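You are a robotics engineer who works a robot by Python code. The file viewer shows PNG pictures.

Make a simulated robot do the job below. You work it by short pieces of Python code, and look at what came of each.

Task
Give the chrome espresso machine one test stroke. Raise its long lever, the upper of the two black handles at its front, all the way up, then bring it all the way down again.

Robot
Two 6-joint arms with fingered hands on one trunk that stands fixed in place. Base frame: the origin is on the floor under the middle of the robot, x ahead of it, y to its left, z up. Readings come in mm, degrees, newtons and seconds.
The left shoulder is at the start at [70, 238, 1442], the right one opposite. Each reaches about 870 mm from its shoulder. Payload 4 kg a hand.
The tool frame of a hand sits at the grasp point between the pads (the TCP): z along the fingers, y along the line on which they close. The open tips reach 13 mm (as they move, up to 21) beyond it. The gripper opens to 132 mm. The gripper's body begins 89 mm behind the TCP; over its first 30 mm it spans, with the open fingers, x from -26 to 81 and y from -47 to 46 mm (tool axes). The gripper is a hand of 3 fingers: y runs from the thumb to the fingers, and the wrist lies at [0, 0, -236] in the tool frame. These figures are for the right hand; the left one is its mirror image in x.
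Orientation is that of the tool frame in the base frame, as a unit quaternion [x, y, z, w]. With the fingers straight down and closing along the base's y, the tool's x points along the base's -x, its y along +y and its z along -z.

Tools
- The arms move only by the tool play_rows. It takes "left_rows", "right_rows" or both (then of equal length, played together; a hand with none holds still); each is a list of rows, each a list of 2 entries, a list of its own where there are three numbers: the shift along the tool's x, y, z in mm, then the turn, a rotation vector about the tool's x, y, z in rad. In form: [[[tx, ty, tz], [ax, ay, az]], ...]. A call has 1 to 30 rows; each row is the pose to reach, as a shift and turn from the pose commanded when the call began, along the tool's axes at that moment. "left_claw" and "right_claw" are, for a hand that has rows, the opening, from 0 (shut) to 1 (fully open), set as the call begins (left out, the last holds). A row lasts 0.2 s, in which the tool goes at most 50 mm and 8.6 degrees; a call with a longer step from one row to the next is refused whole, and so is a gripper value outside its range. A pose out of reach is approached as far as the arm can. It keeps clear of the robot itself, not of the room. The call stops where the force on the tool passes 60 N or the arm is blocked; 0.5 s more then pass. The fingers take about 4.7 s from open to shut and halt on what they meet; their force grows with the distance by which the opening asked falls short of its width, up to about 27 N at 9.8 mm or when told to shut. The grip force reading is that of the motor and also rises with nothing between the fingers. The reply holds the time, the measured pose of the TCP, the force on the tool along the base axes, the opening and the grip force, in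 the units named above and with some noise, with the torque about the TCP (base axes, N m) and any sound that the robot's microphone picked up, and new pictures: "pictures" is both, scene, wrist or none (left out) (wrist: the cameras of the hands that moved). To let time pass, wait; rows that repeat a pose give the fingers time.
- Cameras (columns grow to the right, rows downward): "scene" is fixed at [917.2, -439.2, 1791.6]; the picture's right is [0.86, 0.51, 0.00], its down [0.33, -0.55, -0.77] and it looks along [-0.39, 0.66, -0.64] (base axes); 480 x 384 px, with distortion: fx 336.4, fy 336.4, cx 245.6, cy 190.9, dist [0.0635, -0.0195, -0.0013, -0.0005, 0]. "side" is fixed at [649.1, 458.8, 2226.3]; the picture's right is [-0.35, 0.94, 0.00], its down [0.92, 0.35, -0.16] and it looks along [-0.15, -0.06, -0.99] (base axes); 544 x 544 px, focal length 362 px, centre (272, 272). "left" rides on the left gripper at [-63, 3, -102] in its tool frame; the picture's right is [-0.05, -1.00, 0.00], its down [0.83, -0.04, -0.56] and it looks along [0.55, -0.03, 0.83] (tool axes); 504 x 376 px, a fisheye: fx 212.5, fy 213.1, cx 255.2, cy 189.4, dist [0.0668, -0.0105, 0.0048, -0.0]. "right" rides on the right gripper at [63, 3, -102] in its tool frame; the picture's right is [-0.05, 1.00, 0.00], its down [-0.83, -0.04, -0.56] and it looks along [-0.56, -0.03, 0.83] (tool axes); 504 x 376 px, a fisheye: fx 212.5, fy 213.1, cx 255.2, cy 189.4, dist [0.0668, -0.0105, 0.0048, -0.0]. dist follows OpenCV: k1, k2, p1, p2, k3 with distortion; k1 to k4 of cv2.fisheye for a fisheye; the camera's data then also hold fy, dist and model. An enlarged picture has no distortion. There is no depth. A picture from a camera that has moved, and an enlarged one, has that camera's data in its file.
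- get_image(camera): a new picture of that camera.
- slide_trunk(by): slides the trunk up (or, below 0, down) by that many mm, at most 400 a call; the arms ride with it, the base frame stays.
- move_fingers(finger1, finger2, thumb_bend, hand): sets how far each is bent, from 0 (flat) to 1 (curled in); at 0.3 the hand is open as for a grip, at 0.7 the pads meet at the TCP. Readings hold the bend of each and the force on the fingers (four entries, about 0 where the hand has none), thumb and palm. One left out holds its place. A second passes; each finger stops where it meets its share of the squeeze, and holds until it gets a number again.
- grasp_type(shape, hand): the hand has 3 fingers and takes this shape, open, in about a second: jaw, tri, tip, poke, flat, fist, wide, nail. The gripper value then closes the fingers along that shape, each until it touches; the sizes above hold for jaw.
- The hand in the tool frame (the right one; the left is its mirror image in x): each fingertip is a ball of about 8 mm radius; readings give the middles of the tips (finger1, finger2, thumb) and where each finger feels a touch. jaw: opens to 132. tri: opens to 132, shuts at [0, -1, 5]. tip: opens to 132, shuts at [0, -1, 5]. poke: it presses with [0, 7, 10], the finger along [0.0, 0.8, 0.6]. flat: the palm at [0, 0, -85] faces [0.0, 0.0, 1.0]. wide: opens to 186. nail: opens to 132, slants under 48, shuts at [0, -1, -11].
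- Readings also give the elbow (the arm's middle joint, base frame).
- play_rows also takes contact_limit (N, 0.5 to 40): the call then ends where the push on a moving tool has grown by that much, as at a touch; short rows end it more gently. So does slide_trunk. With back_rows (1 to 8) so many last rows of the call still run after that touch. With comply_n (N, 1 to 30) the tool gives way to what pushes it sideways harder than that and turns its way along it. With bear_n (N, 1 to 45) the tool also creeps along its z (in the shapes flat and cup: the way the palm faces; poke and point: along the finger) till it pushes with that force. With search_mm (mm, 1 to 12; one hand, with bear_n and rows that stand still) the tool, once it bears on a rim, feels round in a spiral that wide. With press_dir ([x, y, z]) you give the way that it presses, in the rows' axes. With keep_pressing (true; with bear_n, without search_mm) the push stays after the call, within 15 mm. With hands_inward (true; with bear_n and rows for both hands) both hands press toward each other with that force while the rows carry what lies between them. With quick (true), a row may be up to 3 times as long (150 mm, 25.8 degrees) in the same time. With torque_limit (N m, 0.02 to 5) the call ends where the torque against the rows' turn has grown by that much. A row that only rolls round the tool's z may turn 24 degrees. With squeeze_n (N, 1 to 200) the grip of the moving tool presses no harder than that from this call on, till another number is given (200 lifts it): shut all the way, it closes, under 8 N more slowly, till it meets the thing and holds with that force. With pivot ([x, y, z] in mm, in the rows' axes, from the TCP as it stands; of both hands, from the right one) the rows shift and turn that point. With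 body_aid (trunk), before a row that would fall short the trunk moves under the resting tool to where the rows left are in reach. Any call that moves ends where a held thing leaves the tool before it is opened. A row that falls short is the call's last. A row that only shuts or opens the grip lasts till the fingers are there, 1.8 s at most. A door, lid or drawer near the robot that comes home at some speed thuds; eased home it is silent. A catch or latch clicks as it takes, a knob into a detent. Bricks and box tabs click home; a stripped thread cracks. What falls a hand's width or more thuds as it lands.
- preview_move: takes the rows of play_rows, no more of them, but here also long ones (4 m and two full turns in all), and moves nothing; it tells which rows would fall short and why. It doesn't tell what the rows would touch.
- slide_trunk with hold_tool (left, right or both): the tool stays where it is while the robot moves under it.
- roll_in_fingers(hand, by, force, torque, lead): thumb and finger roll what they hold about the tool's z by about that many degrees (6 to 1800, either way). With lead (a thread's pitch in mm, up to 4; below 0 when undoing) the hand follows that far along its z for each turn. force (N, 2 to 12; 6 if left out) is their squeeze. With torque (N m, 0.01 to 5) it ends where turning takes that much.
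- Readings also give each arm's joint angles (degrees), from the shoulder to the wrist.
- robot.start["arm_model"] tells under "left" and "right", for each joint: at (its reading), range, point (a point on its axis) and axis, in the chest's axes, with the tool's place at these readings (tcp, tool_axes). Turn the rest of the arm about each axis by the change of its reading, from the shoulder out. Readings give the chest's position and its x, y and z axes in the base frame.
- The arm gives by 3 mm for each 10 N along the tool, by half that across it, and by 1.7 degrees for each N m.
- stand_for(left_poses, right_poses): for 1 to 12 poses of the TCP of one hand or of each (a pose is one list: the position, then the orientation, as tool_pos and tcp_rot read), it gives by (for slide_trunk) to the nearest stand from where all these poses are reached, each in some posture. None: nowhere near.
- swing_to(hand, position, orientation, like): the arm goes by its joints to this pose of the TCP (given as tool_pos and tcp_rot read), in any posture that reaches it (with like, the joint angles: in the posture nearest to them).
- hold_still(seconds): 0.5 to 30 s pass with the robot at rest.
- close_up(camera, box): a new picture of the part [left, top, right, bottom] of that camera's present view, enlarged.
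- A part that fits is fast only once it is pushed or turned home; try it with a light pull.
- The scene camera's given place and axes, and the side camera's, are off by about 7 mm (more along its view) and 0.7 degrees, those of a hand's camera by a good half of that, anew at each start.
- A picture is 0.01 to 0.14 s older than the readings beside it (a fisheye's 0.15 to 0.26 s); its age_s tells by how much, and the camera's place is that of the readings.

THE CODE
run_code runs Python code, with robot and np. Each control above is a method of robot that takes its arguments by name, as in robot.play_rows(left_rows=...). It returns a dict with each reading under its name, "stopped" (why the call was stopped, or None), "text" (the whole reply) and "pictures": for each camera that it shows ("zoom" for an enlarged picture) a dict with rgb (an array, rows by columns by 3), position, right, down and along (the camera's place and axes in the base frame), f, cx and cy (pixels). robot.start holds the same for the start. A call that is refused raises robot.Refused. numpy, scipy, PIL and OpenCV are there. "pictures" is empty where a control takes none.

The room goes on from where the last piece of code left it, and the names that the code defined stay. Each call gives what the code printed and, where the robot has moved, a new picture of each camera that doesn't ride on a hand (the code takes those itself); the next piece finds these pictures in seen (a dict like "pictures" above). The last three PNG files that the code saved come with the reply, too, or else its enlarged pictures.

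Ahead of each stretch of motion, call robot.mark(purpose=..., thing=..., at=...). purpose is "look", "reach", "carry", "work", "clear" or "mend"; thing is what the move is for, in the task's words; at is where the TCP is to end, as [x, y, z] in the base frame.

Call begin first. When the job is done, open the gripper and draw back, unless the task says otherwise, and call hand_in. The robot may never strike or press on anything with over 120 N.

Request:
begin()

```text
The code runs in /workdir/runs/start0.
t: 0.0
left_tool_pos: [263.1, 811.8, 1380.1]
left_tcp_rot: [0.001, 1.0, -0.001, 0.0]
left_ft_force: [0.3, 0.4, -0.2]
left_torque: [0.03, 0.03, 0.0]
left_grip_width: 131.9
left_finger_force: 0.1
left_shape: jaw
left_bend: [0.3, 0.3, 0.3]
left_finger forces: [0.0, 0.0, 0.0, 0.1, 0.0, 0.0]
left_fingertips: [[-11.9, 73.1, 4.9], [11.9, 74.3, 5.4], [-0.1, -75.2, 4.5]]
left_joint angles: [-4.2, 108.3, 0.0, 32.6, -76.2, 102.8, -145.1]
left_elbow: [107.1, 542.5, 1540.5]
right_tool_pos: [656.7, -237.2, 1160.6]
right_tcp_rot: [0.0, 1.0, -0.001, -0.002]
right_ft_force: [0.4, -0.2, 0.1]
right_torque: [0.03, 0.03, -0.03]
right_grip_width: 132.1
right_finger_force: 0.1
right_shape: jaw
right_bend: [0.3, 0.3, 0.3]
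right_finger forces: [0.0, 0.0, 0.0, 0.0, 0.1, 0.1]
right_fingertips: [[12.1, 73.8, 5.5], [-12.3, 74.0, 5.4], [0.0, -74.4, 4.5]]
right_joint angles: [56.9, 0.1, 0.0, 58.1, 0.1, -114.9, -90.0]
right_elbow: [352.9, -239.1, 1293.8]
trunk travel left (down, up): [-888.0, 52.0]
chest position: [4.0, 2.1, 1442.1]
chest axes: [[1.0, 0.0, -0.0025], [0.0, 1.0, -0.0016], [0.0025, 0.0016, 1.0]]
at 0 s; pictures: scene, side
```

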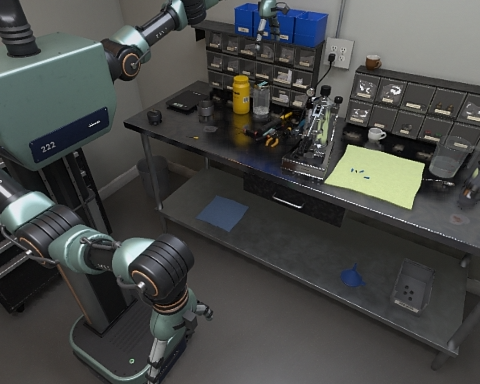

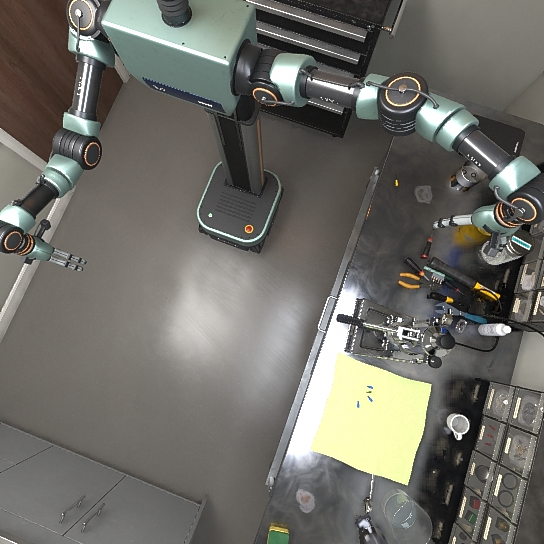

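```python
from PIL import Image
import json
print(robot.start.keys())
print(json.dumps(robot.start['arm_model'],default=str))
def save(p,name):
    Image.fromarray(np.asarray(p['rgb']).astype(np.uint8)).save(name)
def info(p):
    return {k:(v if k!='rgb' else v.shape) for k,v in p.items()}
z1=robot.close_up(camera='scene',box=[265,75,365,195])['pictures']['zoom']
z2=robot.close_up(camera='side',box=[325,270,465,390])['pictures']['zoom']
print(info(z1),info(z2))
save(z1,'z1.png');save(z2,'z2.png')
l=robot.get_image(camera='left')['pictures']['left'];save(l,'l.png');print(info(l))
```

```text
dict_keys(['stopped', 'text', 't', 'left_tool_pos', 'left_tcp_rot', 'left_ft_force', 'left_torque', 'left_grip_width', 'left_finger_force', 'left_shape', 'left_bend', 'left_finger forces', 'left_fingertips', 'left_joint angles', 'left_elbow', 'right_tool_pos', 'right_tcp_rot', 'right_ft_force', 'right_torque', 'right_grip_width', 'right_finger_force', 'right_shape', 'right_bend', 'right_finger forces', 'right_fingertips', 'right_joint angles', 'right_elbow', 'trunk travel left (down, up)', 'chest position', 'chest axes', 'pictures', 'arm_model'])
{"left": {"at": [-4.21, 108.33, 0.0, 32.64, -76.25, 102.83, -145.1], "range": [[-66.0, 170.0], [-23.0, 147.0], [0.0, 0.0], [2.0, 144.0], [-164.0, 164.0], [-115.0, 115.0], [-172.0, 172.0]], "point": [[66.4, 165.5, 0.9], [66.4, 235.3, 1.0], [68.5, 326.6, 31.3], [103.3, 539.4, 99.9], [134.8, 635.4, 129.7], [254.2, 806.8, 178.4], [254.4, 807.0, 123.4]], "axis": [[0.0, -1.0, -0.0016], [0.9975, 0.0001, -0.0709], [0.0, 0.0, 0.0], [-0.0673, 0.316, -0.9464], [-0.5567, -0.799, -0.2272], [-0.8202, 0.572, -0.0019], [-0.0046, -0.0032, 1.0]], "slides": [false, false, false, false, false, false, false], "tcp": [255.3, 807.6, -57.9], "tool_axes": [[-1.0, -0.0001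, -0.0046], [-0.0001, 1.0, 0.0032], [0.0046, 0.0032, -1.0]]}, "right": {"at": [56.88, 0.09, 0.0, 58.13, 0.08, -114.92, -90.05], "range": [[-66.0, 170.0], [-23.0, 147.0], [0.0, 0.0], [2.0, 144.0], [-164.0, 164.0], [-115.0, 115.0], [-172.0, 172.0]], "point": [[66.4, -170.2, 0.3], [66.4, -240.0, 0.2], [147.0, -240.1, -52.1], [351.5, -240.3, -149.2], [455.6, -240.4, -133.4], [649.8, -240.8, -42.2], [650.0, -240.7, -97.2]], "axis": [[0.0, -1.0, -0.0016], [-0.5443, 0.0014, -0.8389], [0.0, 0.0, 0.0], [-0.0013, -1.0, -0.0008], [0.9052, -0.0015, 0.425], [-0.0007, -1.0, -0.0021], [0.004, 0.0021, -1.0]], "slides": [false, false, false, false, false, false, false], "tcp": [650.8, -240.3, -278.5], "tool_axes": [[-1.0, -0.0001, -0.004], [-0.0001, 1.0, 0.0021], [0.004, 0.0021, -1.0]]}}
{'position': array([ 917.2, -439.2, 1791.6]), 'right': array([0.859 , 0.5119, 0.    ]), 'down': array([ 0.3269, -0.5485, -0.7696]), 'along': array([-0.394 ,  0.6611, -0.6385]), 'f': 1085.5, 'cx': 17.5, 'cy': 370.7, 'age_s': 0.041, 'rgb': (384, 480, 3)} {'position': array([ 649.1,  458.8, 2226.3]), 'right': array([-0.3506,  0.9365,  0.    ]), 'down': array([ 0.9239,  0.3459, -0.1634]), 'along': array([-0.1531, -0.0573, -0.9866]), 'f': 1404.6, 'cx': -205.9, 'cy': 46.6, 'age_s': 0.033, 'rgb': (544, 544, 3)}
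{'position': array([ 325. ,  816.9, 1480.4]), 'right': array([ 5.260e-02, -9.986e-01,  2.000e-04]), 'down': array([-0.8301, -0.0436,  0.5559]), 'along': array([-0.555 , -0.0294, -0.8313]), 'f': 212.5, 'cx': 255.2, 'cy': 189.4, 'fy': 213.1, 'dist': array([ 0.0668, -0.0105,  0.0048, -0.    ]), 'model': 'fisheye', 'age_s': 0.235, 'rgb': (376, 504, 3)}
at 0 s; pictures: z1.png, z2.png, l.png
```

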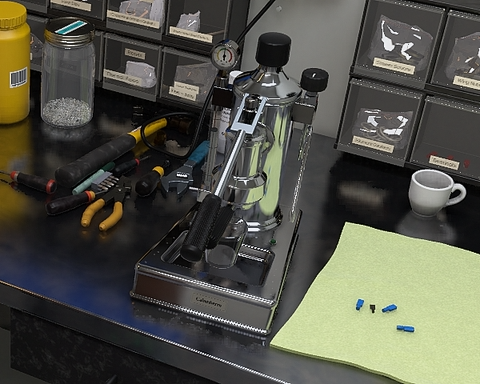

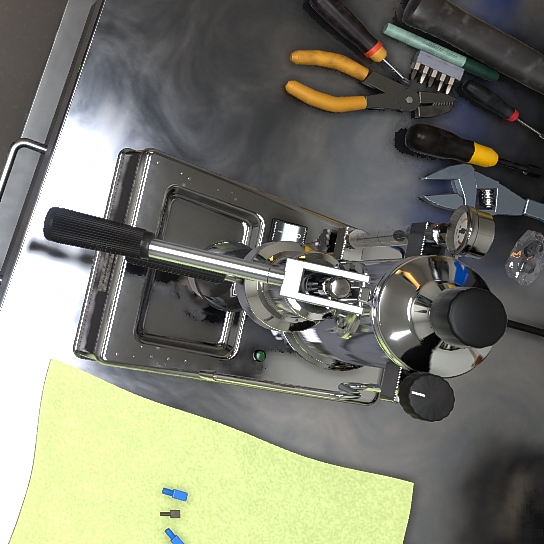

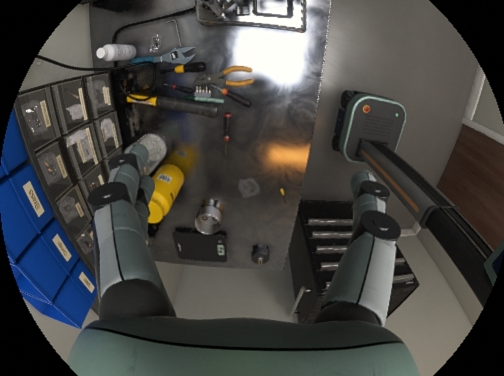

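```python
a1=robot.close_up(camera='scene',box=[280,105,345,170])['pictures']['zoom']
a2=robot.close_up(camera='side',box=[333,290,423,380])['pictures']['zoom']
print(info(a1),info(a2))
def saveup(p,name,k=2):
    im=Image.fromarray(np.asarray(p['rgb']).astype(np.uint8)); im.resize((im.width*k,im.height*k),Image.LANCZOS).save(name)
saveup(a1,'a1.png');saveup(a2,'a2.png')
r=robot.get_image(camera='right')['pictures']['right'];save(r,'r.png')
```

```text
{'position': array([ 917.2, -439.2, 1791.6]), 'right': array([0.859 , 0.5119, 0.    ]), 'down': array([ 0.3269, -0.5485, -0.7696]), 'along': array([-0.394 ,  0.6611, -0.6385]), 'f': 1997.5, 'cx': -155.3, 'cy': 507.2, 'age_s': 0.041, 'rgb': (384, 480, 3)} {'position': array([ 649.1,  458.8, 2226.3]), 'right': array([-0.3506,  0.9365,  0.    ]), 'down': array([ 0.9239,  0.3459, -0.1634]), 'along': array([-0.1531, -0.0573, -0.9866]), 'f': 2184.9, 'cx': -368.7, 'cy': -108.8, 'age_s': 0.033, 'rgb': (544, 544, 3)}
at 0 s; pictures: a1.png, a2.png, r.png
```

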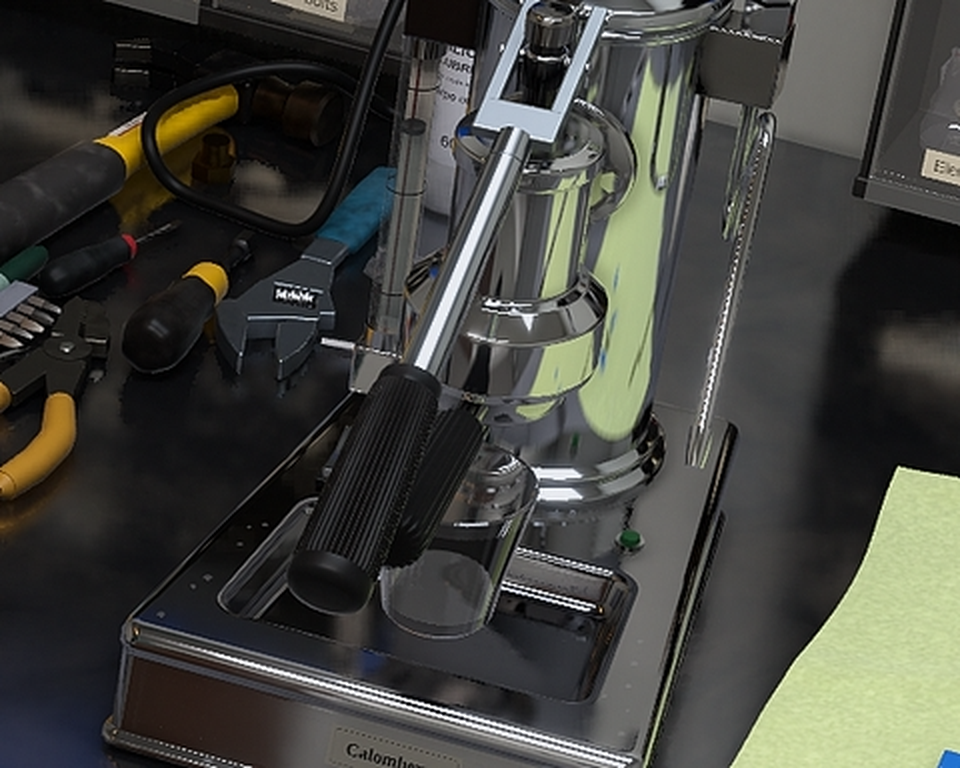

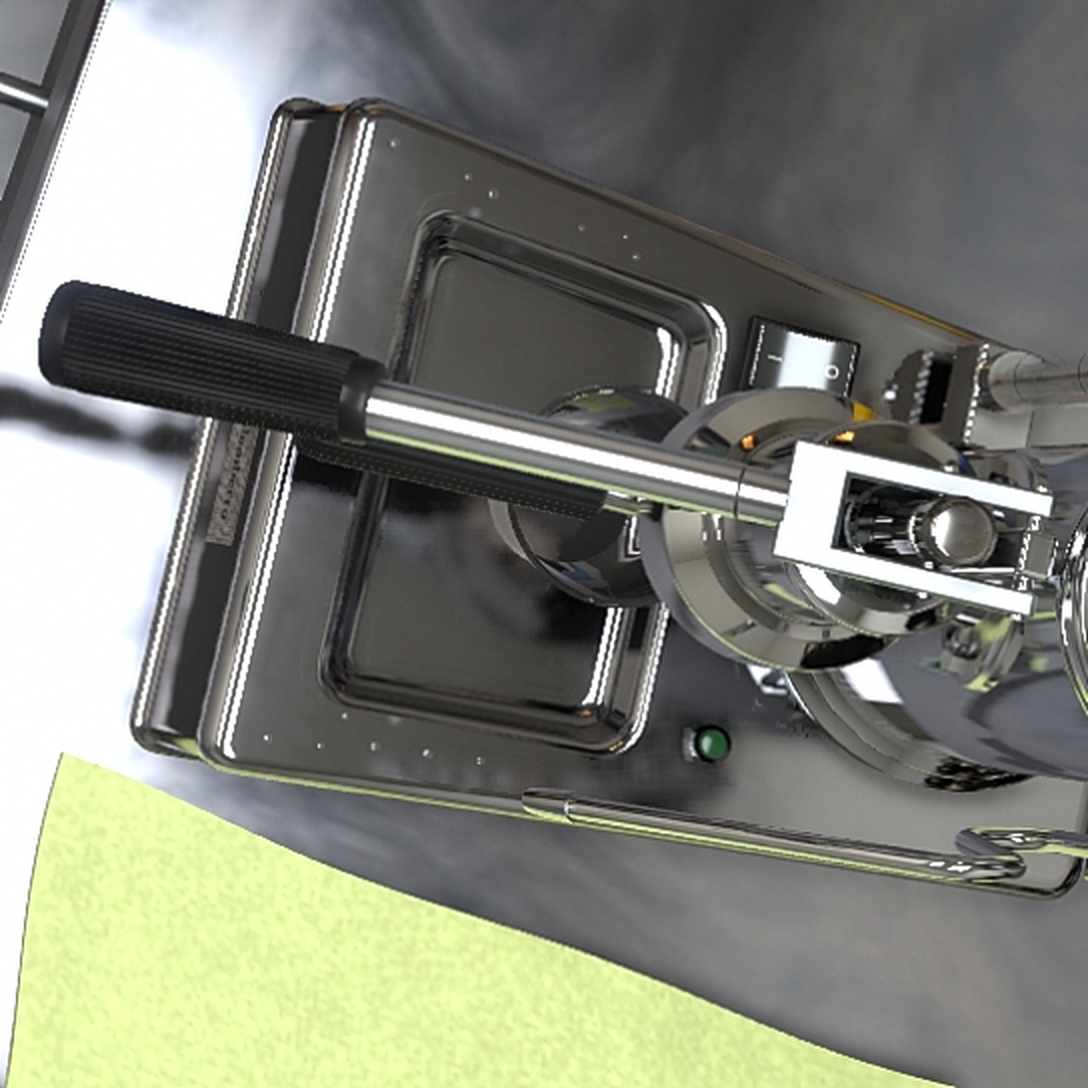

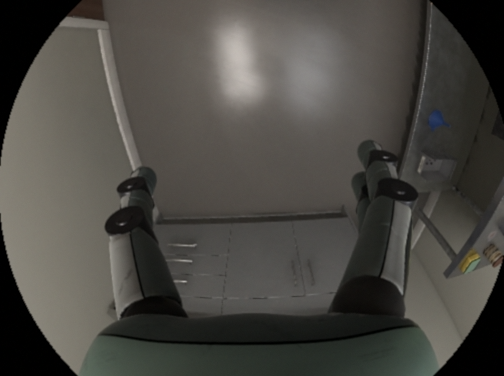

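```python
b1=robot.close_up(camera='scene',box=[295,80,355,140])['pictures']['zoom']
b2=robot.close_up(camera='side',box=[380,300,465,385])['pictures']['zoom']
saveup(b1,'b1.png');saveup(b2,'b2.png')
import cv2
def ray(p,uv,k=1):
    u,v=(np.array(uv,float)+0.5)/k-0.5
    if p.get('model')=='fisheye':
        K=np.array([[p['f'],0,p['cx']],[0,p['fy'],p['cy']],[0,0,1.]])
        x,y=cv2.fisheye.undistortPoints(np.array([[[u,v]]]),K,np.array(p['dist'],float))[0,0]
    elif p.get('dist') is not None:
        K=np.array([[p['f'],0,p['cx']],[0,p['fy'],p['cy']],[0,0,1.]])
        x,y=cv2.undistortPoints(np.array([[[u,v]]]),K,np.array(p['dist'],float))[0,0]
    else:
        x,y=(u-p['cx'])/p['f'],(v-p['cy'])/p['f']
    d=x*np.array(p['right'])+y*np.array(p['down'])+np.array(p['along'])
    return np.array(p['position'],float),d/np.linalg.norm(d)
def tri(*rs):
    A=np.zeros((3,3));b=np.zeros(3)
    for o,d in rs:
        M=np.eye(3)-np.outer(d,d);A+=M;b+=M@o
    X=np.linalg.solve(A,b)
    return X,[round(float(np.linalg.norm(np.cross(X-o,d))),1) for o,d in rs]
np.set_printoptions(precision=3,suppress=True)
pts={'green':((630,539),(712,743)),'forkL':((474,124),(798,442)),'forkR':((555,141),(775,555)),
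'gripend':((328,585),(52,333)),'gripneck':((413,378),(370,402)),'cap':((551,14),(958,530)),
'baseFL':((128,628),(360,103)),'cloth':((899,467),(431,382))}
for n,(p,q) in pts.items():
    print(n,tri(ray(a1,p,2),ray(a2,q,2)))
print('clothcorner',tri(ray(z1,(345,223)),ray(z2,(414,483))))
print('clothcorner',tri(ray(z1,(270,343)),ray(z2,(51,359))))
```

```text
green (array([563.365, 869.903, 946.933]), [2.8, 2.8])
forkL (array([ 498.784,  808.165, 1133.047]), [2.4, 2.4])
forkR (array([ 527.468,  811.252, 1132.762]), [2.0, 2.0])
gripend (array([ 528.163,  639.936, 1044.417]), [3.7, 3.7])
gripneck (array([ 520.684,  717.159, 1082.979]), [2.8, 2.8])
cap (array([ 509.951,  840.343, 1164.394]), [2.0, 2.0])
baseFL (array([423.063, 718.344, 944.719]), [3.6, 3.6])
cloth (array([ 595.901,  741.487, 1084.982]), [83.1, 83.1])
clothcorner (array([ 619.811, 1051.194,  898.578]), [2.8, 2.8])
clothcorner (array([629.813, 704.915, 901.132]), [4.3, 4.3])
at 0 s; pictures: b1.png, b2.png
```

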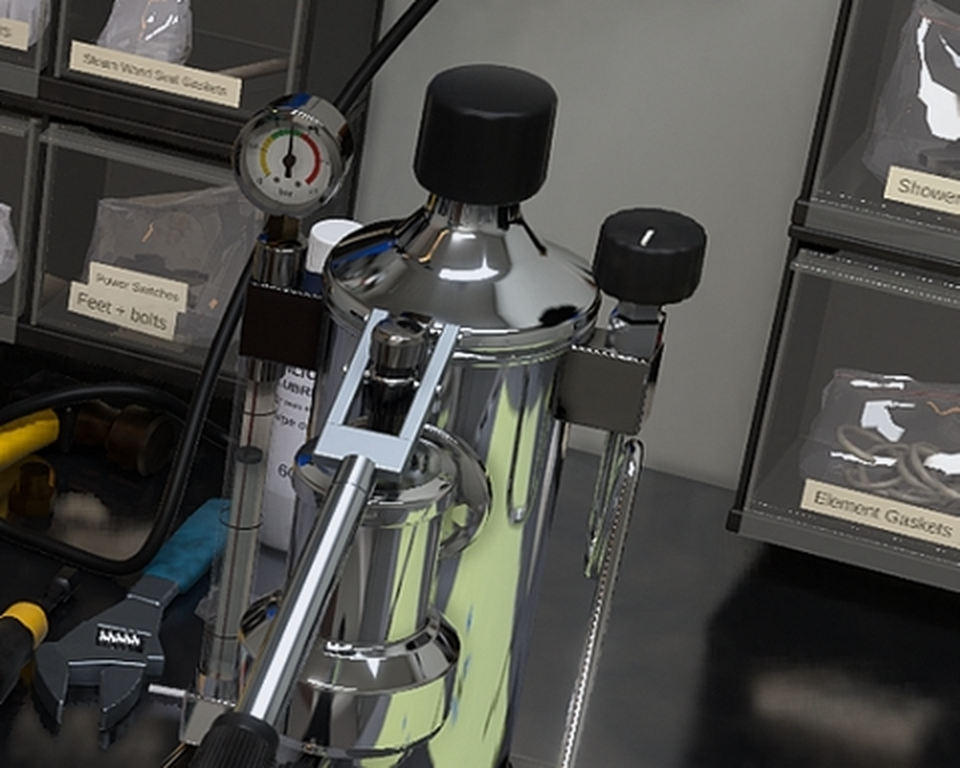

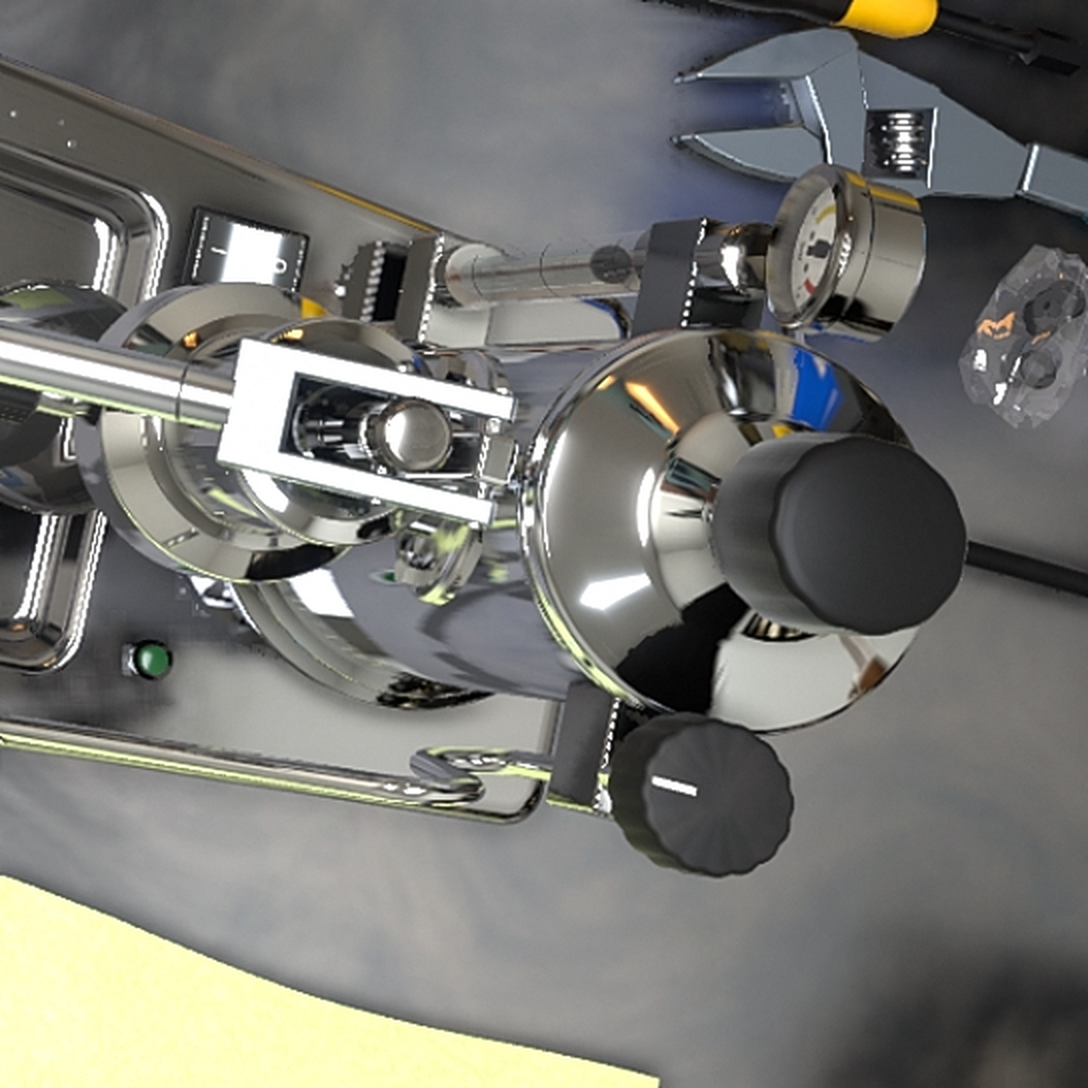

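```python
for n,(p,q) in {'forkL':((316,453),(242,339)),'forkR':((401,472),(218,461)),'rearL':((380,310),(514,406)),'rearR':((452,325),(491,515)),
 'inL':((331,424),(296,373)),'inR':((398,437),(279,452)),'boilercap':((492,92),(870,535)),'steam':((648,237),(674,786))}.items():
    print(n,tri(ray(b1,p,2),ray(b2,q,2)))
for n,(p,q) in {'pfend':((402,545),(295,430)),'pfneck':((466,420),(608,483))}.items():
    print(n,tri(ray(a1,p,2),ray(a2,q,2)))
# calibrate w/ left fingertips
c1=robot.close_up(camera='scene',box=[240,0,300,60])['pictures']['zoom']
c2=robot.close_up(camera='side',box=[425,185,544,280])['pictures']['zoom']
saveup(c1,'c1.png');saveup(c2,'c2.png')
c3=robot.close_up(camera='left',box=[185,0,325,100])['pictures']['zoom'];saveup(c3,'c3.png');print(info(c3))
```

```text
forkL (array([ 498.894,  808.039, 1132.585]), [2.1, 2.1])
forkR (array([ 527.32 ,  811.278, 1131.886]), [2.5, 2.5])
rearL (array([ 495.531,  861.857, 1159.686]), [1.9, 1.9])
rearR (array([ 520.272,  863.897, 1159.567]), [2.4, 2.4])
inL (array([ 500.771,  819.767, 1138.003]), [4.2, 4.2])
inR (array([ 521.141,  821.959, 1137.979]), [2.4, 2.4])
boilercap (array([ 503.162,  920.641, 1214.65 ]), [1.5, 1.5])
steam (array([ 565.85 ,  909.761, 1182.928]), [1.6, 1.6])
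pfend (array([ 526.868,  714.629, 1018.284]), [4.0, 4.0])
pfneck (array([ 513.297,  798.959, 1021.656]), [1.5, 1.5])
{'position': array([ 325. ,  816.9, 1480.4]), 'right': array([ 0.053, -0.999,  0.   ]), 'down': array([-0.83 , -0.044,  0.556]), 'along': array([-0.555, -0.029, -0.831]), 'f': 572.3, 'cx': 252.5, 'cy': 717.8, 'age_s': 0.235, 'rgb': (504, 504, 3)}
at 0 s; pictures: c1.png, c2.png, c3.png
```

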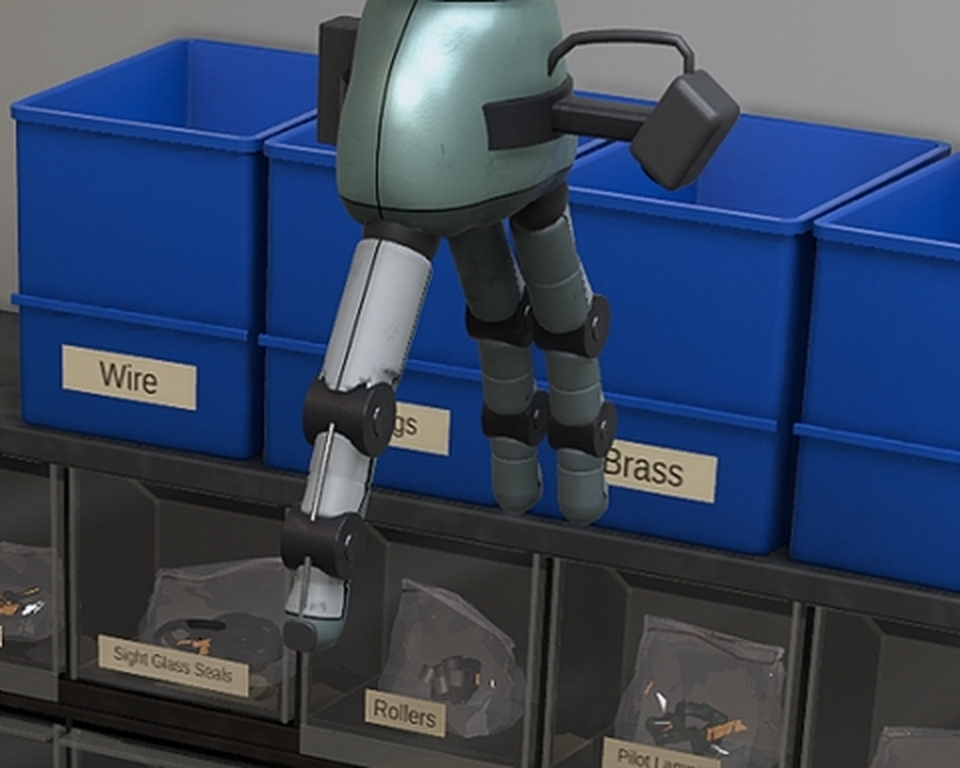

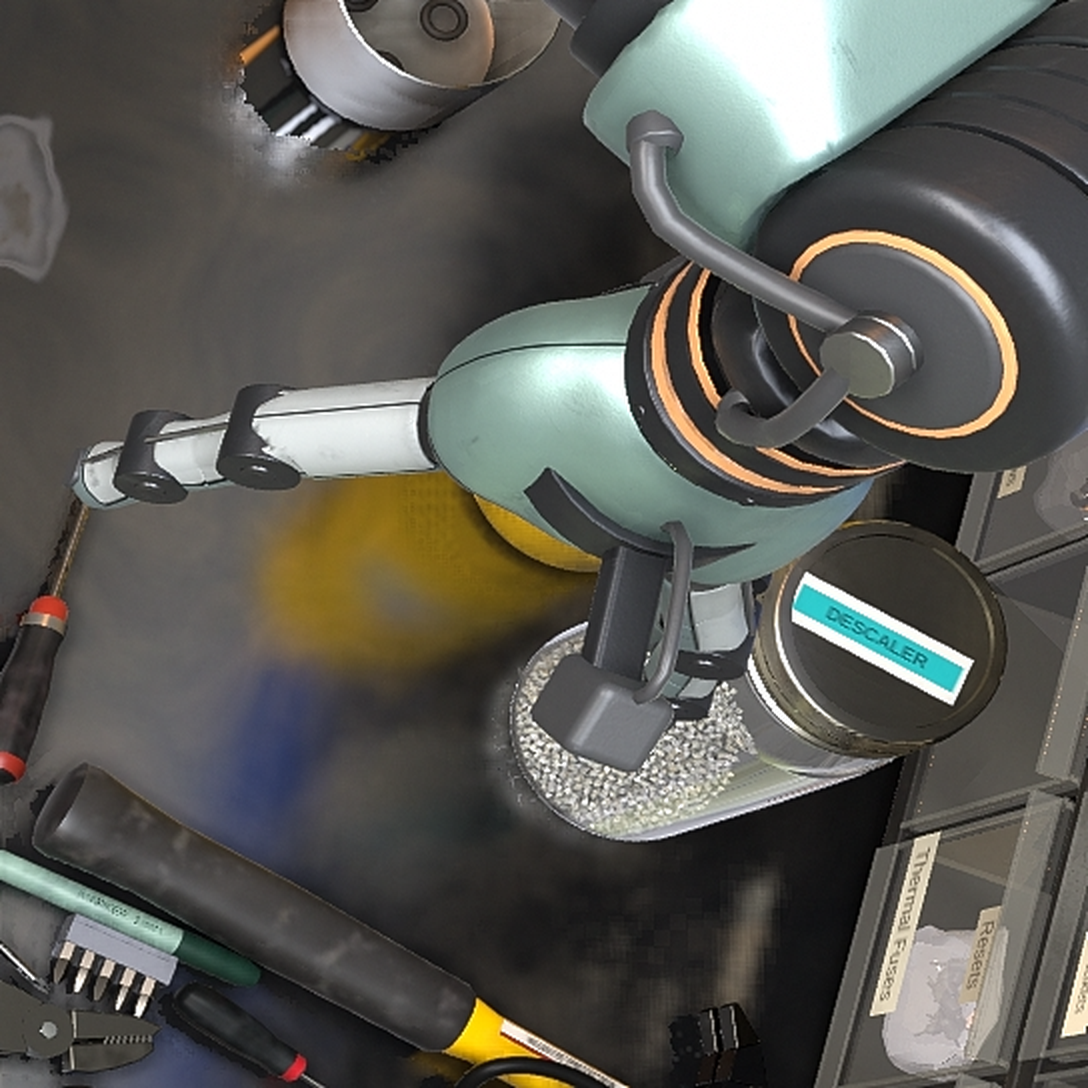

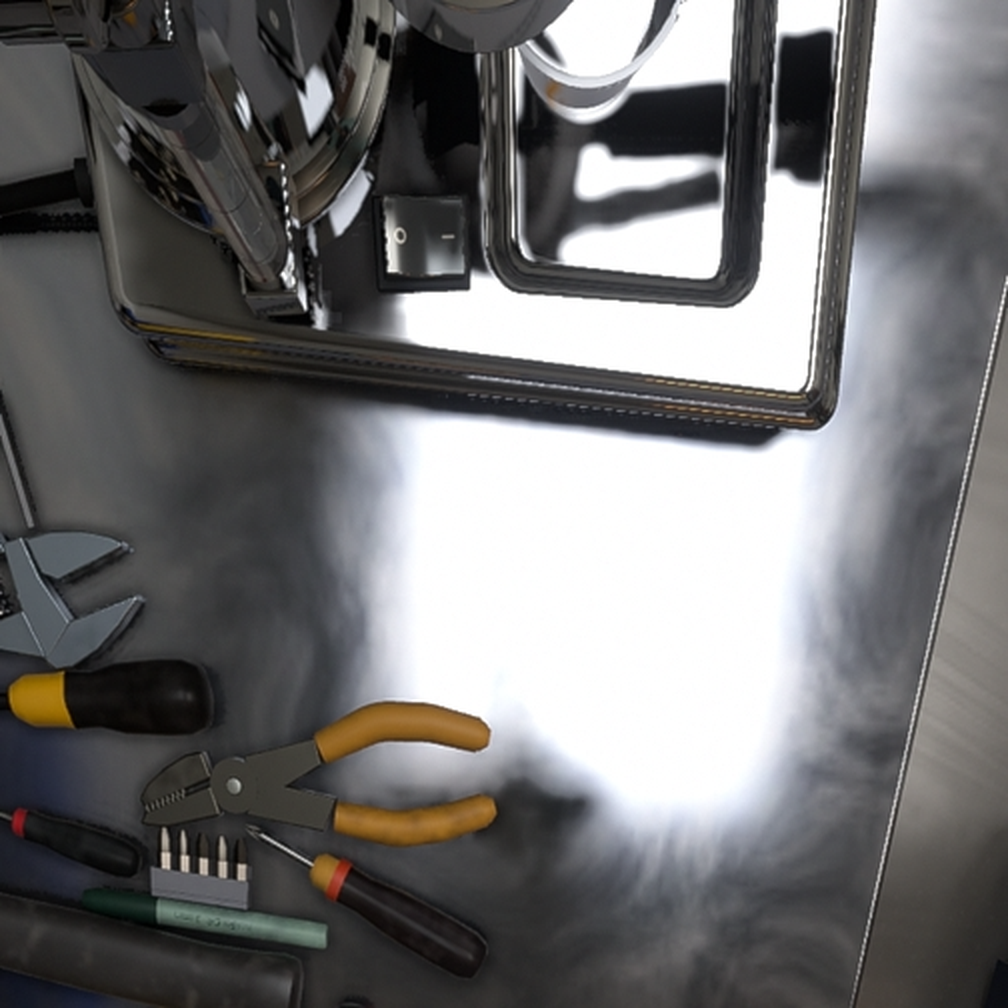

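```python
from scipy.spatial.transform import Rotation as Rot, Slerp
from scipy.optimize import least_squares
S=robot.start
def proj(p,X,k=1):
    d=np.array(X,float)-p['position']; c=np.array([d@p['right'],d@p['down'],d@p['along']])
    if p.get('model')=='fisheye':
        K=np.array([[p['f'],0,p['cx']],[0,p['fy'],p['cy']],[0,0,1.]])
        uv=cv2.fisheye.distortPoints(np.array([[c[:2]/c[2]]]),K,np.array(p['dist'],float))[0,0]
    else: uv=np.array([p['cx'],p['cy']])+p['f']*c[:2]/c[2]
    return (uv+0.5)*k-0.5
def tips(r,h='left'):
    return np.array(r[h+'_tool_pos'])+Rot.from_quat(r[h+'_tcp_rot']).apply(np.array(r[h+'_fingertips']))
for t in tips(S): print(t,proj(c1,t,2),proj(c2,t,2))
d1=robot.close_up(camera='side',box=[45,235,105,295])['pictures']['zoom'];saveup(d1,'d1.png')
for t in tips(S,'right'): print(t,proj(d1,t,2))
# common points with left cam
for n,(p,q,s) in {'rivet':((67,348),(409,100),(235,786)),'jaw1':((238,372),(421,179),(131,549)),'jaw2':((281,378),(420,199),(143,599))}.items():
    print(n,tri(ray(a1,p,2),ray(z2,q)),tri(ray(a1,p,2),ray(z2,q),ray(c3,s,2)))
M=S['arm_model']['left']
def fk(q,chest=None,axes=None):
    chest=np.array(S['chest position']) if chest is None else np.array(chest)
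    A=np.array(S['chest axes']).T if axes is None else np.array(axes).T
    R=np.eye(3);t=np.zeros(3);P=[]
    for i in range(7):
        ax=np.array(M['axis'][i]);p=np.array(M['point'][i]);P.append(chest+A@(R@p+t))
        if np.linalg.norm(ax)<.5: continue
        Ri=Rot.from_rotvec(ax/np.linalg.norm(ax)*np.radians(q[i]-M['at'][i])).as_matrix()
        t=t+R@(p-Ri@p);R=R@Ri
    return chest+A@(R@np.array(M['tcp'])+t),Rot.from_matrix(A@R@np.array(M['tool_axes']).T),np.array(P)
idx=[0,1,3,4,5,6];lo=np.array(M['range'])[idx,0];hi=np.array(M['range'])[idx,1]
def ik(p,R,q0,chest=None):
    def f(x):
        q=np.zeros(7);q[idx]=x;a,b,_=fk(q,chest)
        return np.r_[a-p,300*(b*R.inv()).as_rotvec()]
    s=least_squares(f,np.clip(np.array(q0)[idx],lo+.01,hi-.01),bounds=(lo,hi))
    q=np.zeros(7);q[idx]=s.x;return q,np.linalg.norm(s.fun)
print(fk(S['left_joint angles'])[0])
H=np.array([508.,860,1153]);yaw=np.radians(5.3)
def frame(th,H,yaw,r=215,depth=0):
    th=np.radians(th);ax=np.array([np.cos(yaw),np.sin(yaw),0]);f=np.array([np.sin(yaw),-np.cos(yaw),0]);up=np.array([0,0,1.])
    u=np.cos(th)*f+np.sin(th)*up;n=-np.sin(th)*f+np.cos(th)*up
    return H+r*u+depth*ax,Rot.from_matrix(np.c_[-u,n,ax])
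rng=np.random.default_rng(0)
for dz in (0,-100,-200):
    ch=np.array(S['chest position'])+[0,0,dz]
    sols=[]
    for k in range(25):
        q0=np.zeros(7);q0[idx]=rng.uniform(lo,hi)
        q,e=ik(*frame(-26,H,yaw),q0,ch)
        if e<1 and not any(np.abs(q-s).max()<2 for s in sols): sols.append(q)
    for q in sols:
        print('dz',dz,q.round(0),fk(q,ch)[2][3].round(0))
        for th in (0,25,50,70):
            q,e=ik(*frame(th,H,yaw),q,ch);print('    ',th,q.round(0),round(e,1),fk(q,ch)[2][3].round(0))
```

```text
[ 275.146  884.866 1375.054] [564.068 513.741] [609.363 682.157]
[ 251.349  886.113 1374.551] [498.091 502.834] [635.901 602.248]
[ 263.05   736.591 1375.75 ] [296.935 635.515] [ 83.137 450.204]
[ 644.578 -163.411 1155.001] [632.631 405.597]
[ 668.978 -163.211 1155.003] [570.303 540.719]
[ 656.682 -311.609 1156.249] [-203.543  166.582]
rivet (array([286.866, 942.019, 912.394]), [3.1, 3.1]) (array([284.562, 936.913, 914.609]), [1.2, 7.9, 9.1])
jaw1 (array([352.197, 977.539, 902.367]), [3.1, 3.1]) (array([355.561, 970.328, 908.572]), [3.6, 5.5, 3.7])
jaw2 (array([370.59 , 981.745, 902.838]), [3.1, 3.1]) (array([360.372, 978.403, 898.215]), [8.6, 13.7, 21.7])
[ 259.237  809.678 1382.051]
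dz 0 [-5. 48.  0. 50. 11. 40. 14.] [  82.  477. 1228.]
     0 [-28.  69.   0.  78.  61.  33.  12.] 0.0 [  42.  536. 1326.]
     25 [-44.  90.   0.  77.  84.  47.  39.] 31.8 [  92.  558. 1422.]
     50 [-33.  90.   0.  60.  57.  44.  93.] 49.0 [  96.  558. 1426.]
     70 [-24.  90.   0.  48.  36.  45. 134.] 27.0 [  98.  558. 1431.]
dz -100 [-27.  69.   0.  74.  55.  34.  -7.] [  46.  537. 1229.]
     0 [-43.  90.   0.  81.  87.  46.   8.] 40.8 [  92.  558. 1322.]
     25 [-29.  90.   0.  70.  65.  39.  56.] 80.7 [  97.  558. 1328.]
     50 [ -8.  90.   0.  53.  14.  39. 129.] 73.6 [ 100.  558. 1339.]
     70 [  4.  90.   0.  44.  -5.  44. 164.] 37.1 [ 100.  558. 1345.]
at 0 s; pictures: d1.png
```

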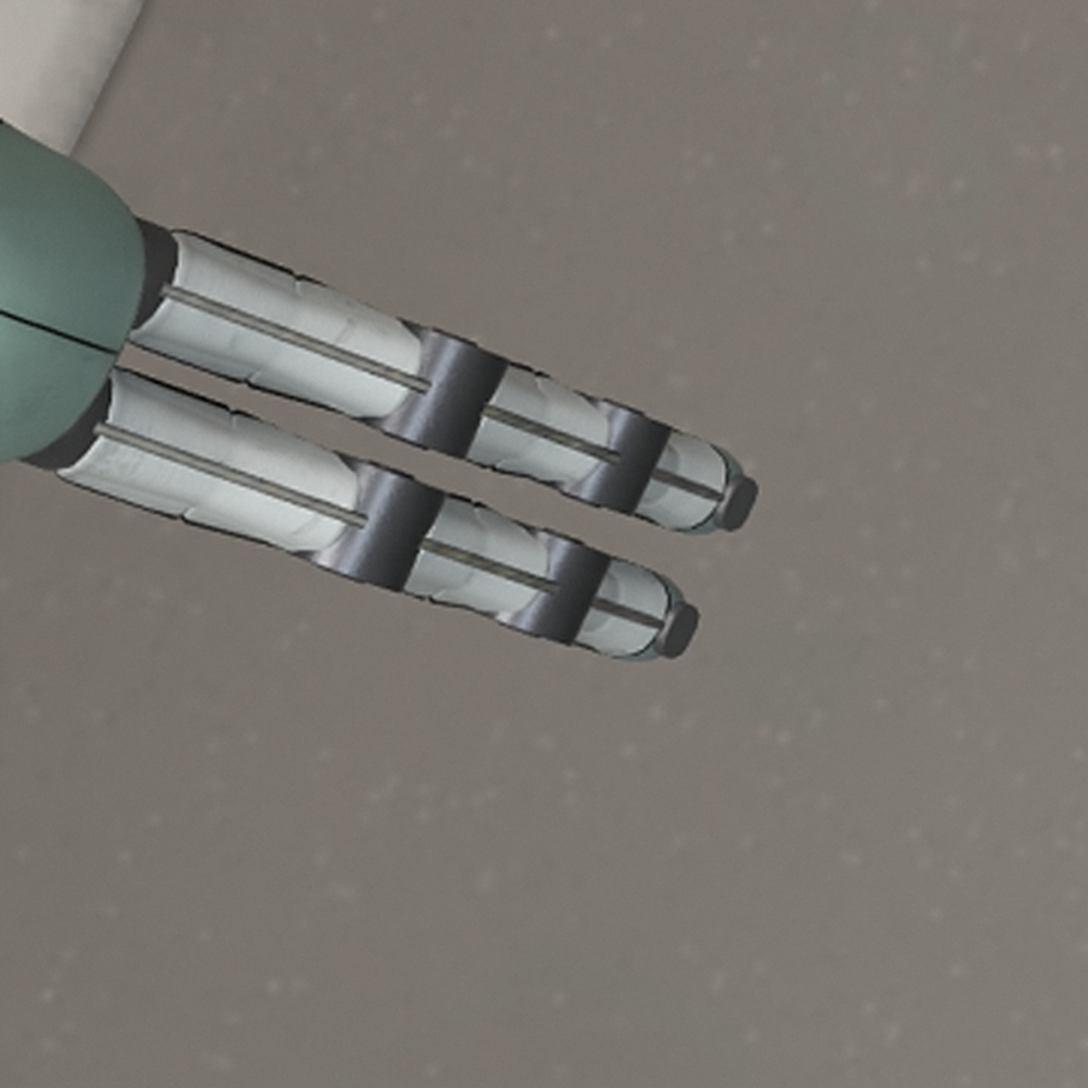

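```python
def corr(p,x):
    q=dict(p);R=Rot.from_rotvec(np.radians(x[3:6]))
    q['position']=np.array(p['position'])+x[:3]
    for k in('right','down','along'): q[k]=R.apply(p[k])
    return q
TL=tips(S);TR=tips(S,'right')
known=[(0,c1,2,(582,498),TL[0]),(0,c1,2,(517,488),TL[1]),(0,c1,2,(313,624),TL[2]),(1,c2,2,(103,476),TL[2]),(1,d1,2,(708,491),TR[0]),(1,d1,2,(648,619),TR[1])]
free={'green':[(0,a1,2,(630,539)),(1,a2,2,(712,743))],
'forkL':[(0,b1,2,(316,453)),(1,b2,2,(242,339))],'forkR':[(0,b1,2,(401,472)),(1,b2,2,(218,461))],
'rearL':[(0,b1,2,(380,310)),(1,b2,2,(514,406))],'rearR':[(0,b1,2,(452,325)),(1,b2,2,(491,515))],
'steam':[(0,b1,2,(648,237)),(1,b2,2,(674,786))],'gripend':[(0,a1,2,(328,585)),(1,a2,2,(52,333))],'gripneck':[(0,a1,2,(413,378)),(1,a2,2,(370,402))],
'cl1':[(0,z1,1,(345,223)),(1,z2,1,(414,483))],'cl2':[(0,z1,1,(270,343)),(1,z2,1,(51,359))],
'rivet':[(0,a1,2,(67,348)),(1,z2,1,(409,100)),(2,c3,2,(235,786))],
'swO':[(1,a2,2,(831,372)),(2,c3,2,(400,236))],'swI':[(1,a2,2,(776,358)),(2,c3,2,(448,237))],
'pfend':[(0,a1,2,(402,545)),(1,a2,2,(295,430))]}
names=list(free);X0=np.array([tri(*[ray(p,uv,k) for c,p,k,uv in free[n]])[0] for n in names])
def res(x):
    cs=x[:18].reshape(3,6);X=x[18:].reshape(-1,3);r=[]
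    for c,p,k,uv,P in known: r+=list((proj(corr(p,cs[c]),P,k)-uv)/k/p['f']/0.0012)
    for n,P in zip(names,X):
        for c,p,k,uv in free[n]: r+=list((proj(corr(p,cs[c]),P,k)-uv)/k/p['f']/(0.003 if c==2 else 0.001))
    r+=list((cs/np.array([[5,5,5,.5,.5,.5]]*2+[[3,3,3,.3,.3,.3]])).ravel())
    return np.array(r)
s=least_squares(res,np.r_[np.zeros(18),X0.ravel()]);CS=s.x[:18].reshape(3,6);print(CS,s.cost)
PX=dict(zip(names,s.x[18:].reshape(-1,3)))
for n in names: print(n,PX[n].round(1))
rear=(PX['rearL']+PX['rearR'])/2;d=PX['gripend']-rear;yaw=np.arctan2(d[0],-d[1]);print(np.degrees(yaw))
H=rear+[0.3,-2.5,-7.5]
def frame(th,H,yaw,r=215,al=0):
    th=np.radians(th);al=np.radians(al);ax=np.array([np.cos(yaw),np.sin(yaw),0]);f=np.array([np.sin(yaw),-np.cos(yaw),0]);up=np.array([0,0,1.])
    u=np.cos(th)*f+np.sin(th)*up;n=-np.sin(th)*f+np.cos(th)*up
    z=np.cos(al)*ax-np.sin(al)*u
    return H+r*u,Rot.from_matrix(np.c_[np.cross(n,z),n,z])
for al in (55,65,75,90):
  for dz in (-50,-120,-190):
    ch=np.array(S['chest position'])+[0,0,dz];q=np.array([20,30,0,50,-60,60,-60.]);print('al',al,'dz',dz)
    for th in (-27,0,25,50,70):
        q,e=ik(*frame(th,H,yaw,210,al),q,ch);print('    ',th,q.round(0),round(e,1),fk(q,ch)[2][3].round(0))
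```

```text
[[ 0.752 -0.589  0.925 -0.136 -0.132  0.238]
 [ 1.46  -0.572  3.671 -0.605  0.415 -0.184]
 [ 2.557  0.101 -0.074 -0.01  -0.258  0.028]] 3.703493729308156
green [560.1 856.2 949.5]
forkL [ 495.7  797.4 1132.8]
forkR [ 524.3  800.4 1132.3]
rearL [ 492.4  851.4 1159.5]
rearR [ 517.3  853.3 1159.5]
steam [ 562.8  898.8 1183. ]
gripend [ 525.1  628.5 1046.4]
gripneck [ 517.6  706.  1084.2]
cl1 [ 616.3 1035.1  901.9]
cl2 [626.4 691.1 905.4]
rivet [282.7 931.  911.5]
swO [446.9 857.9 948.2]
swI [448.1 842.3 945.8]
pfend [ 523.8  702.8 1020.1]
5.169978316964976
al 55 dz -50
     -27 [  8.  28.   0.  56.  74.  60. -60.] 0.0 [ 137.  386. 1115.]
     0 [ -2.  41.   0.  99. 133.  66. -95.] 0.0 [  90.  449. 1151.]
     25 [  11.   51.    0.  105.  164.   82. -100.] 45.2 [ 138.  486. 1200.]
     50 [  56.   39.    0.   75.  164.   97. -122.] 131.5 [ 293.  440. 1279.]
     70 [ 116.   49.    0.    2.  164.   78. -142.] 75.0 [ 245.  480. 1512.]
al 55 dz -120
     -27 [  1.  34.   0.  75.  89.  58. -76.] 0.0 [ 105.  416. 1057.]
     0 [  -1.   51.    0.  107.  144.   74. -100.] 0.0 [  95.  485. 1119.]
     25 [  24.   48.    0.  106.  164.   90. -113.] 56.4 [ 185.  476. 1139.]
     50 [  73.   40.    0.   65.  164.  101. -133.] 113.2 [ 316.  442. 1280.]
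     70 [ 124.   49.    0.    2.  164.   81. -144.] 41.1 [ 228.  480. 1464.]
al 55 dz -190
     -27 [ -2.  42.   0.  88. 104.  60. -88.] 0.0 [  90.  452. 1013.]
     0 [   2.   61.    0.  113.  155.   80. -103.] 0.0 [ 105.  517. 1097.]
     25 [  39.   45.    0.  104.  164.   97. -126.] 57.4 [ 234.  466. 1095.]
     50 [  87.   40.    0.   58.  164.  102. -141.] 85.6 [ 317.  443. 1269.]
     70 [ 130.   48.    0.    2.  163.   82. -145.] 10.3 [ 215.  475. 1415.]
al 65 dz -50
     -27 [ 17.  23.   0.  44.  72.  69. -59.] 0.0 [ 185.  365. 1120.]
     0 [  6.  33.   0.  93. 126.  72. -99.] 0.0 [ 128.  412. 1128.]
     25 [  19.   47.    0.  102.  164.   91. -108.] 19.5 [ 168.  474. 1197.]
     50 [  61.   40.    0.   68.  164.  101. -127.] 93.7 [ 300.  443. 1301.]
     70 [ 114.   49.    0.    2.  164.   80. -141.] 35.8 [ 251.  479. 1506.]
al 65 dz -120
     -27 [  9.  29.   0.  66.  85.  66. -75.] 0.0 [ 145.  391. 1049.]
     0 [   8.   39.    0.  101.  134.   78. -107.] 0.0 [ 136.  440. 1081.]
     25 [  29.   47.    0.  103.  164.   97. -118.] 24.5 [ 204.  471. 1146.]
     50 [  73.   41.    0.   65.  164.  104. -135.] 72.5 [ 312.  447. 1281.]
     70 [ 122.   48.    0.    2.  161.   83. -142.] 13.7 [ 238.  475. 1462.]
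al 65 dz -190
     -27 [  6.  35.   0.  81.  97.  66. -88.] 0.0 [128. 419. 993.]
     0 [  13.   45.    0.  107.  142.   84. -115.] 0.0 [ 152.  462. 1037.]
     25 [  41.   46.    0.  101.  164.  102. -128.] 21.0 [ 240.  468. 1105.]
     50 [  83.   41.    0.   62.  164.  106. -141.] 44.1 [ 314.  448. 1254.]
     70 [ 123.   45.    0.   11.  160.   90. -143.] 7.7 [ 243.  465. 1400.]
al 75 dz -50
     -27 [ 38.  20.   0.   9.  67.  82. -46.] 0.0 [ 279.  347. 1174.]
     0 [  14.   27.    0.   85.  119.   78. -100.] 0.0 [ 169.  383. 1123.]
     25 [  25.   43.    0.   98.  159.   98. -113.] 0.0 [ 197.  457. 1194.]
     50 [  63.   41.    0.   65.  164.  105. -128.] 54.8 [ 300.  447. 1309.]
     70 [ 112.   47.    0.    2.  160.   84. -138.] 10.6 [ 260.  473. 1503.]
al 75 dz -120
     -27 [ 47.  21.   0.   2.  64.  84. -46.] 34.8 [ 308.  354. 1140.]
     0 [ 66.  18.   0.   2.  86.  77. -67.] 127.9 [ 361.  338. 1228.]
     25 [  93.   24.    0.    2.  120.   76. -104.] 142.9 [ 360.  370. 1366.]
     50 [ 112.   37.    0.    2.  143.   83. -130.] 75.9 [ 298.  428. 1447.]
     70 [ 114.   45.    0.   11.  159.   92. -140.] 5.8 [ 263.  465. 1443.]
al 75 dz -190
     -27 [ 15.  29.   0.  71.  90.  72. -87.] 0.0 [171. 393. 989.]
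     0 [  22.   35.    0.   99.  129.   87. -119.] 0.0 [ 196.  419. 1019.]
     25 [  46.   42.    0.   96.  156.  105. -132.] 0.0 [ 261.  452. 1108.]
     50 [  80.   43.    0.   65.  164.  110. -141.] 3.0 [ 308.  454. 1241.]
     70 [ 122.   43.    0.   11.  153.   94. -141.] 28.8 [ 255.  455. 1401.]
al 90 dz -50
     -27 [ 41.  19.   0.  11.  76.  89. -51.] 33.7 [ 293.  339. 1183.]
     0 [ 27.  21.   0.  69. 109.  88. -97.] 0.0 [ 233.  354. 1140.]
     25 [  38.   32.    0.   82.  141.  103. -119.] 0.0 [ 261.  409. 1198.]
     50 [  63.   42.    0.   63.  162.  110. -129.] 0.0 [ 298.  451. 1312.]
     70 [ 104.   44.    0.   11.  155.   94. -135.] 22.2 [ 287.  460. 1479.]
al 90 dz -120
     -27 [ 44.  20.   0.  15.  75.  89. -57.] 0.0 [ 300.  347. 1125.]
     0 [  29.   24.    0.   78.  112.   90. -108.] 0.0 [ 239.  367. 1081.]
     25 [  46.   33.    0.   83.  139.  106. -127.] 0.0 [ 286.  410. 1157.]
     50 [  77.   39.    0.   56.  153.  110. -136.] 0.0 [ 321.  438. 1293.]
     70 [ 112.   42.    0.   11.  149.   98. -137.] 39.6 [ 280.  452. 1440.]
al 90 dz -190
     -27 [ 30.  23.   0.  51.  82.  85. -80.] 0.0 [ 243.  365. 1013.]
     0 [  34.   26.    0.   84.  113.   92. -118.] 0.0 [ 255.  377. 1029.]
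     25 [  56.   32.    0.   81.  135.  107. -136.] 0.0 [ 314.  405. 1125.]
     50 [  92.   35.    0.   43.  143.  108. -140.] 0.0 [ 332.  420. 1293.]
     70 [ 119.   40.    0.   11.  144.  100. -139.] 62.1 [ 271.  443. 1398.]
at 0 s; pictures: none, as the robot has not moved
```

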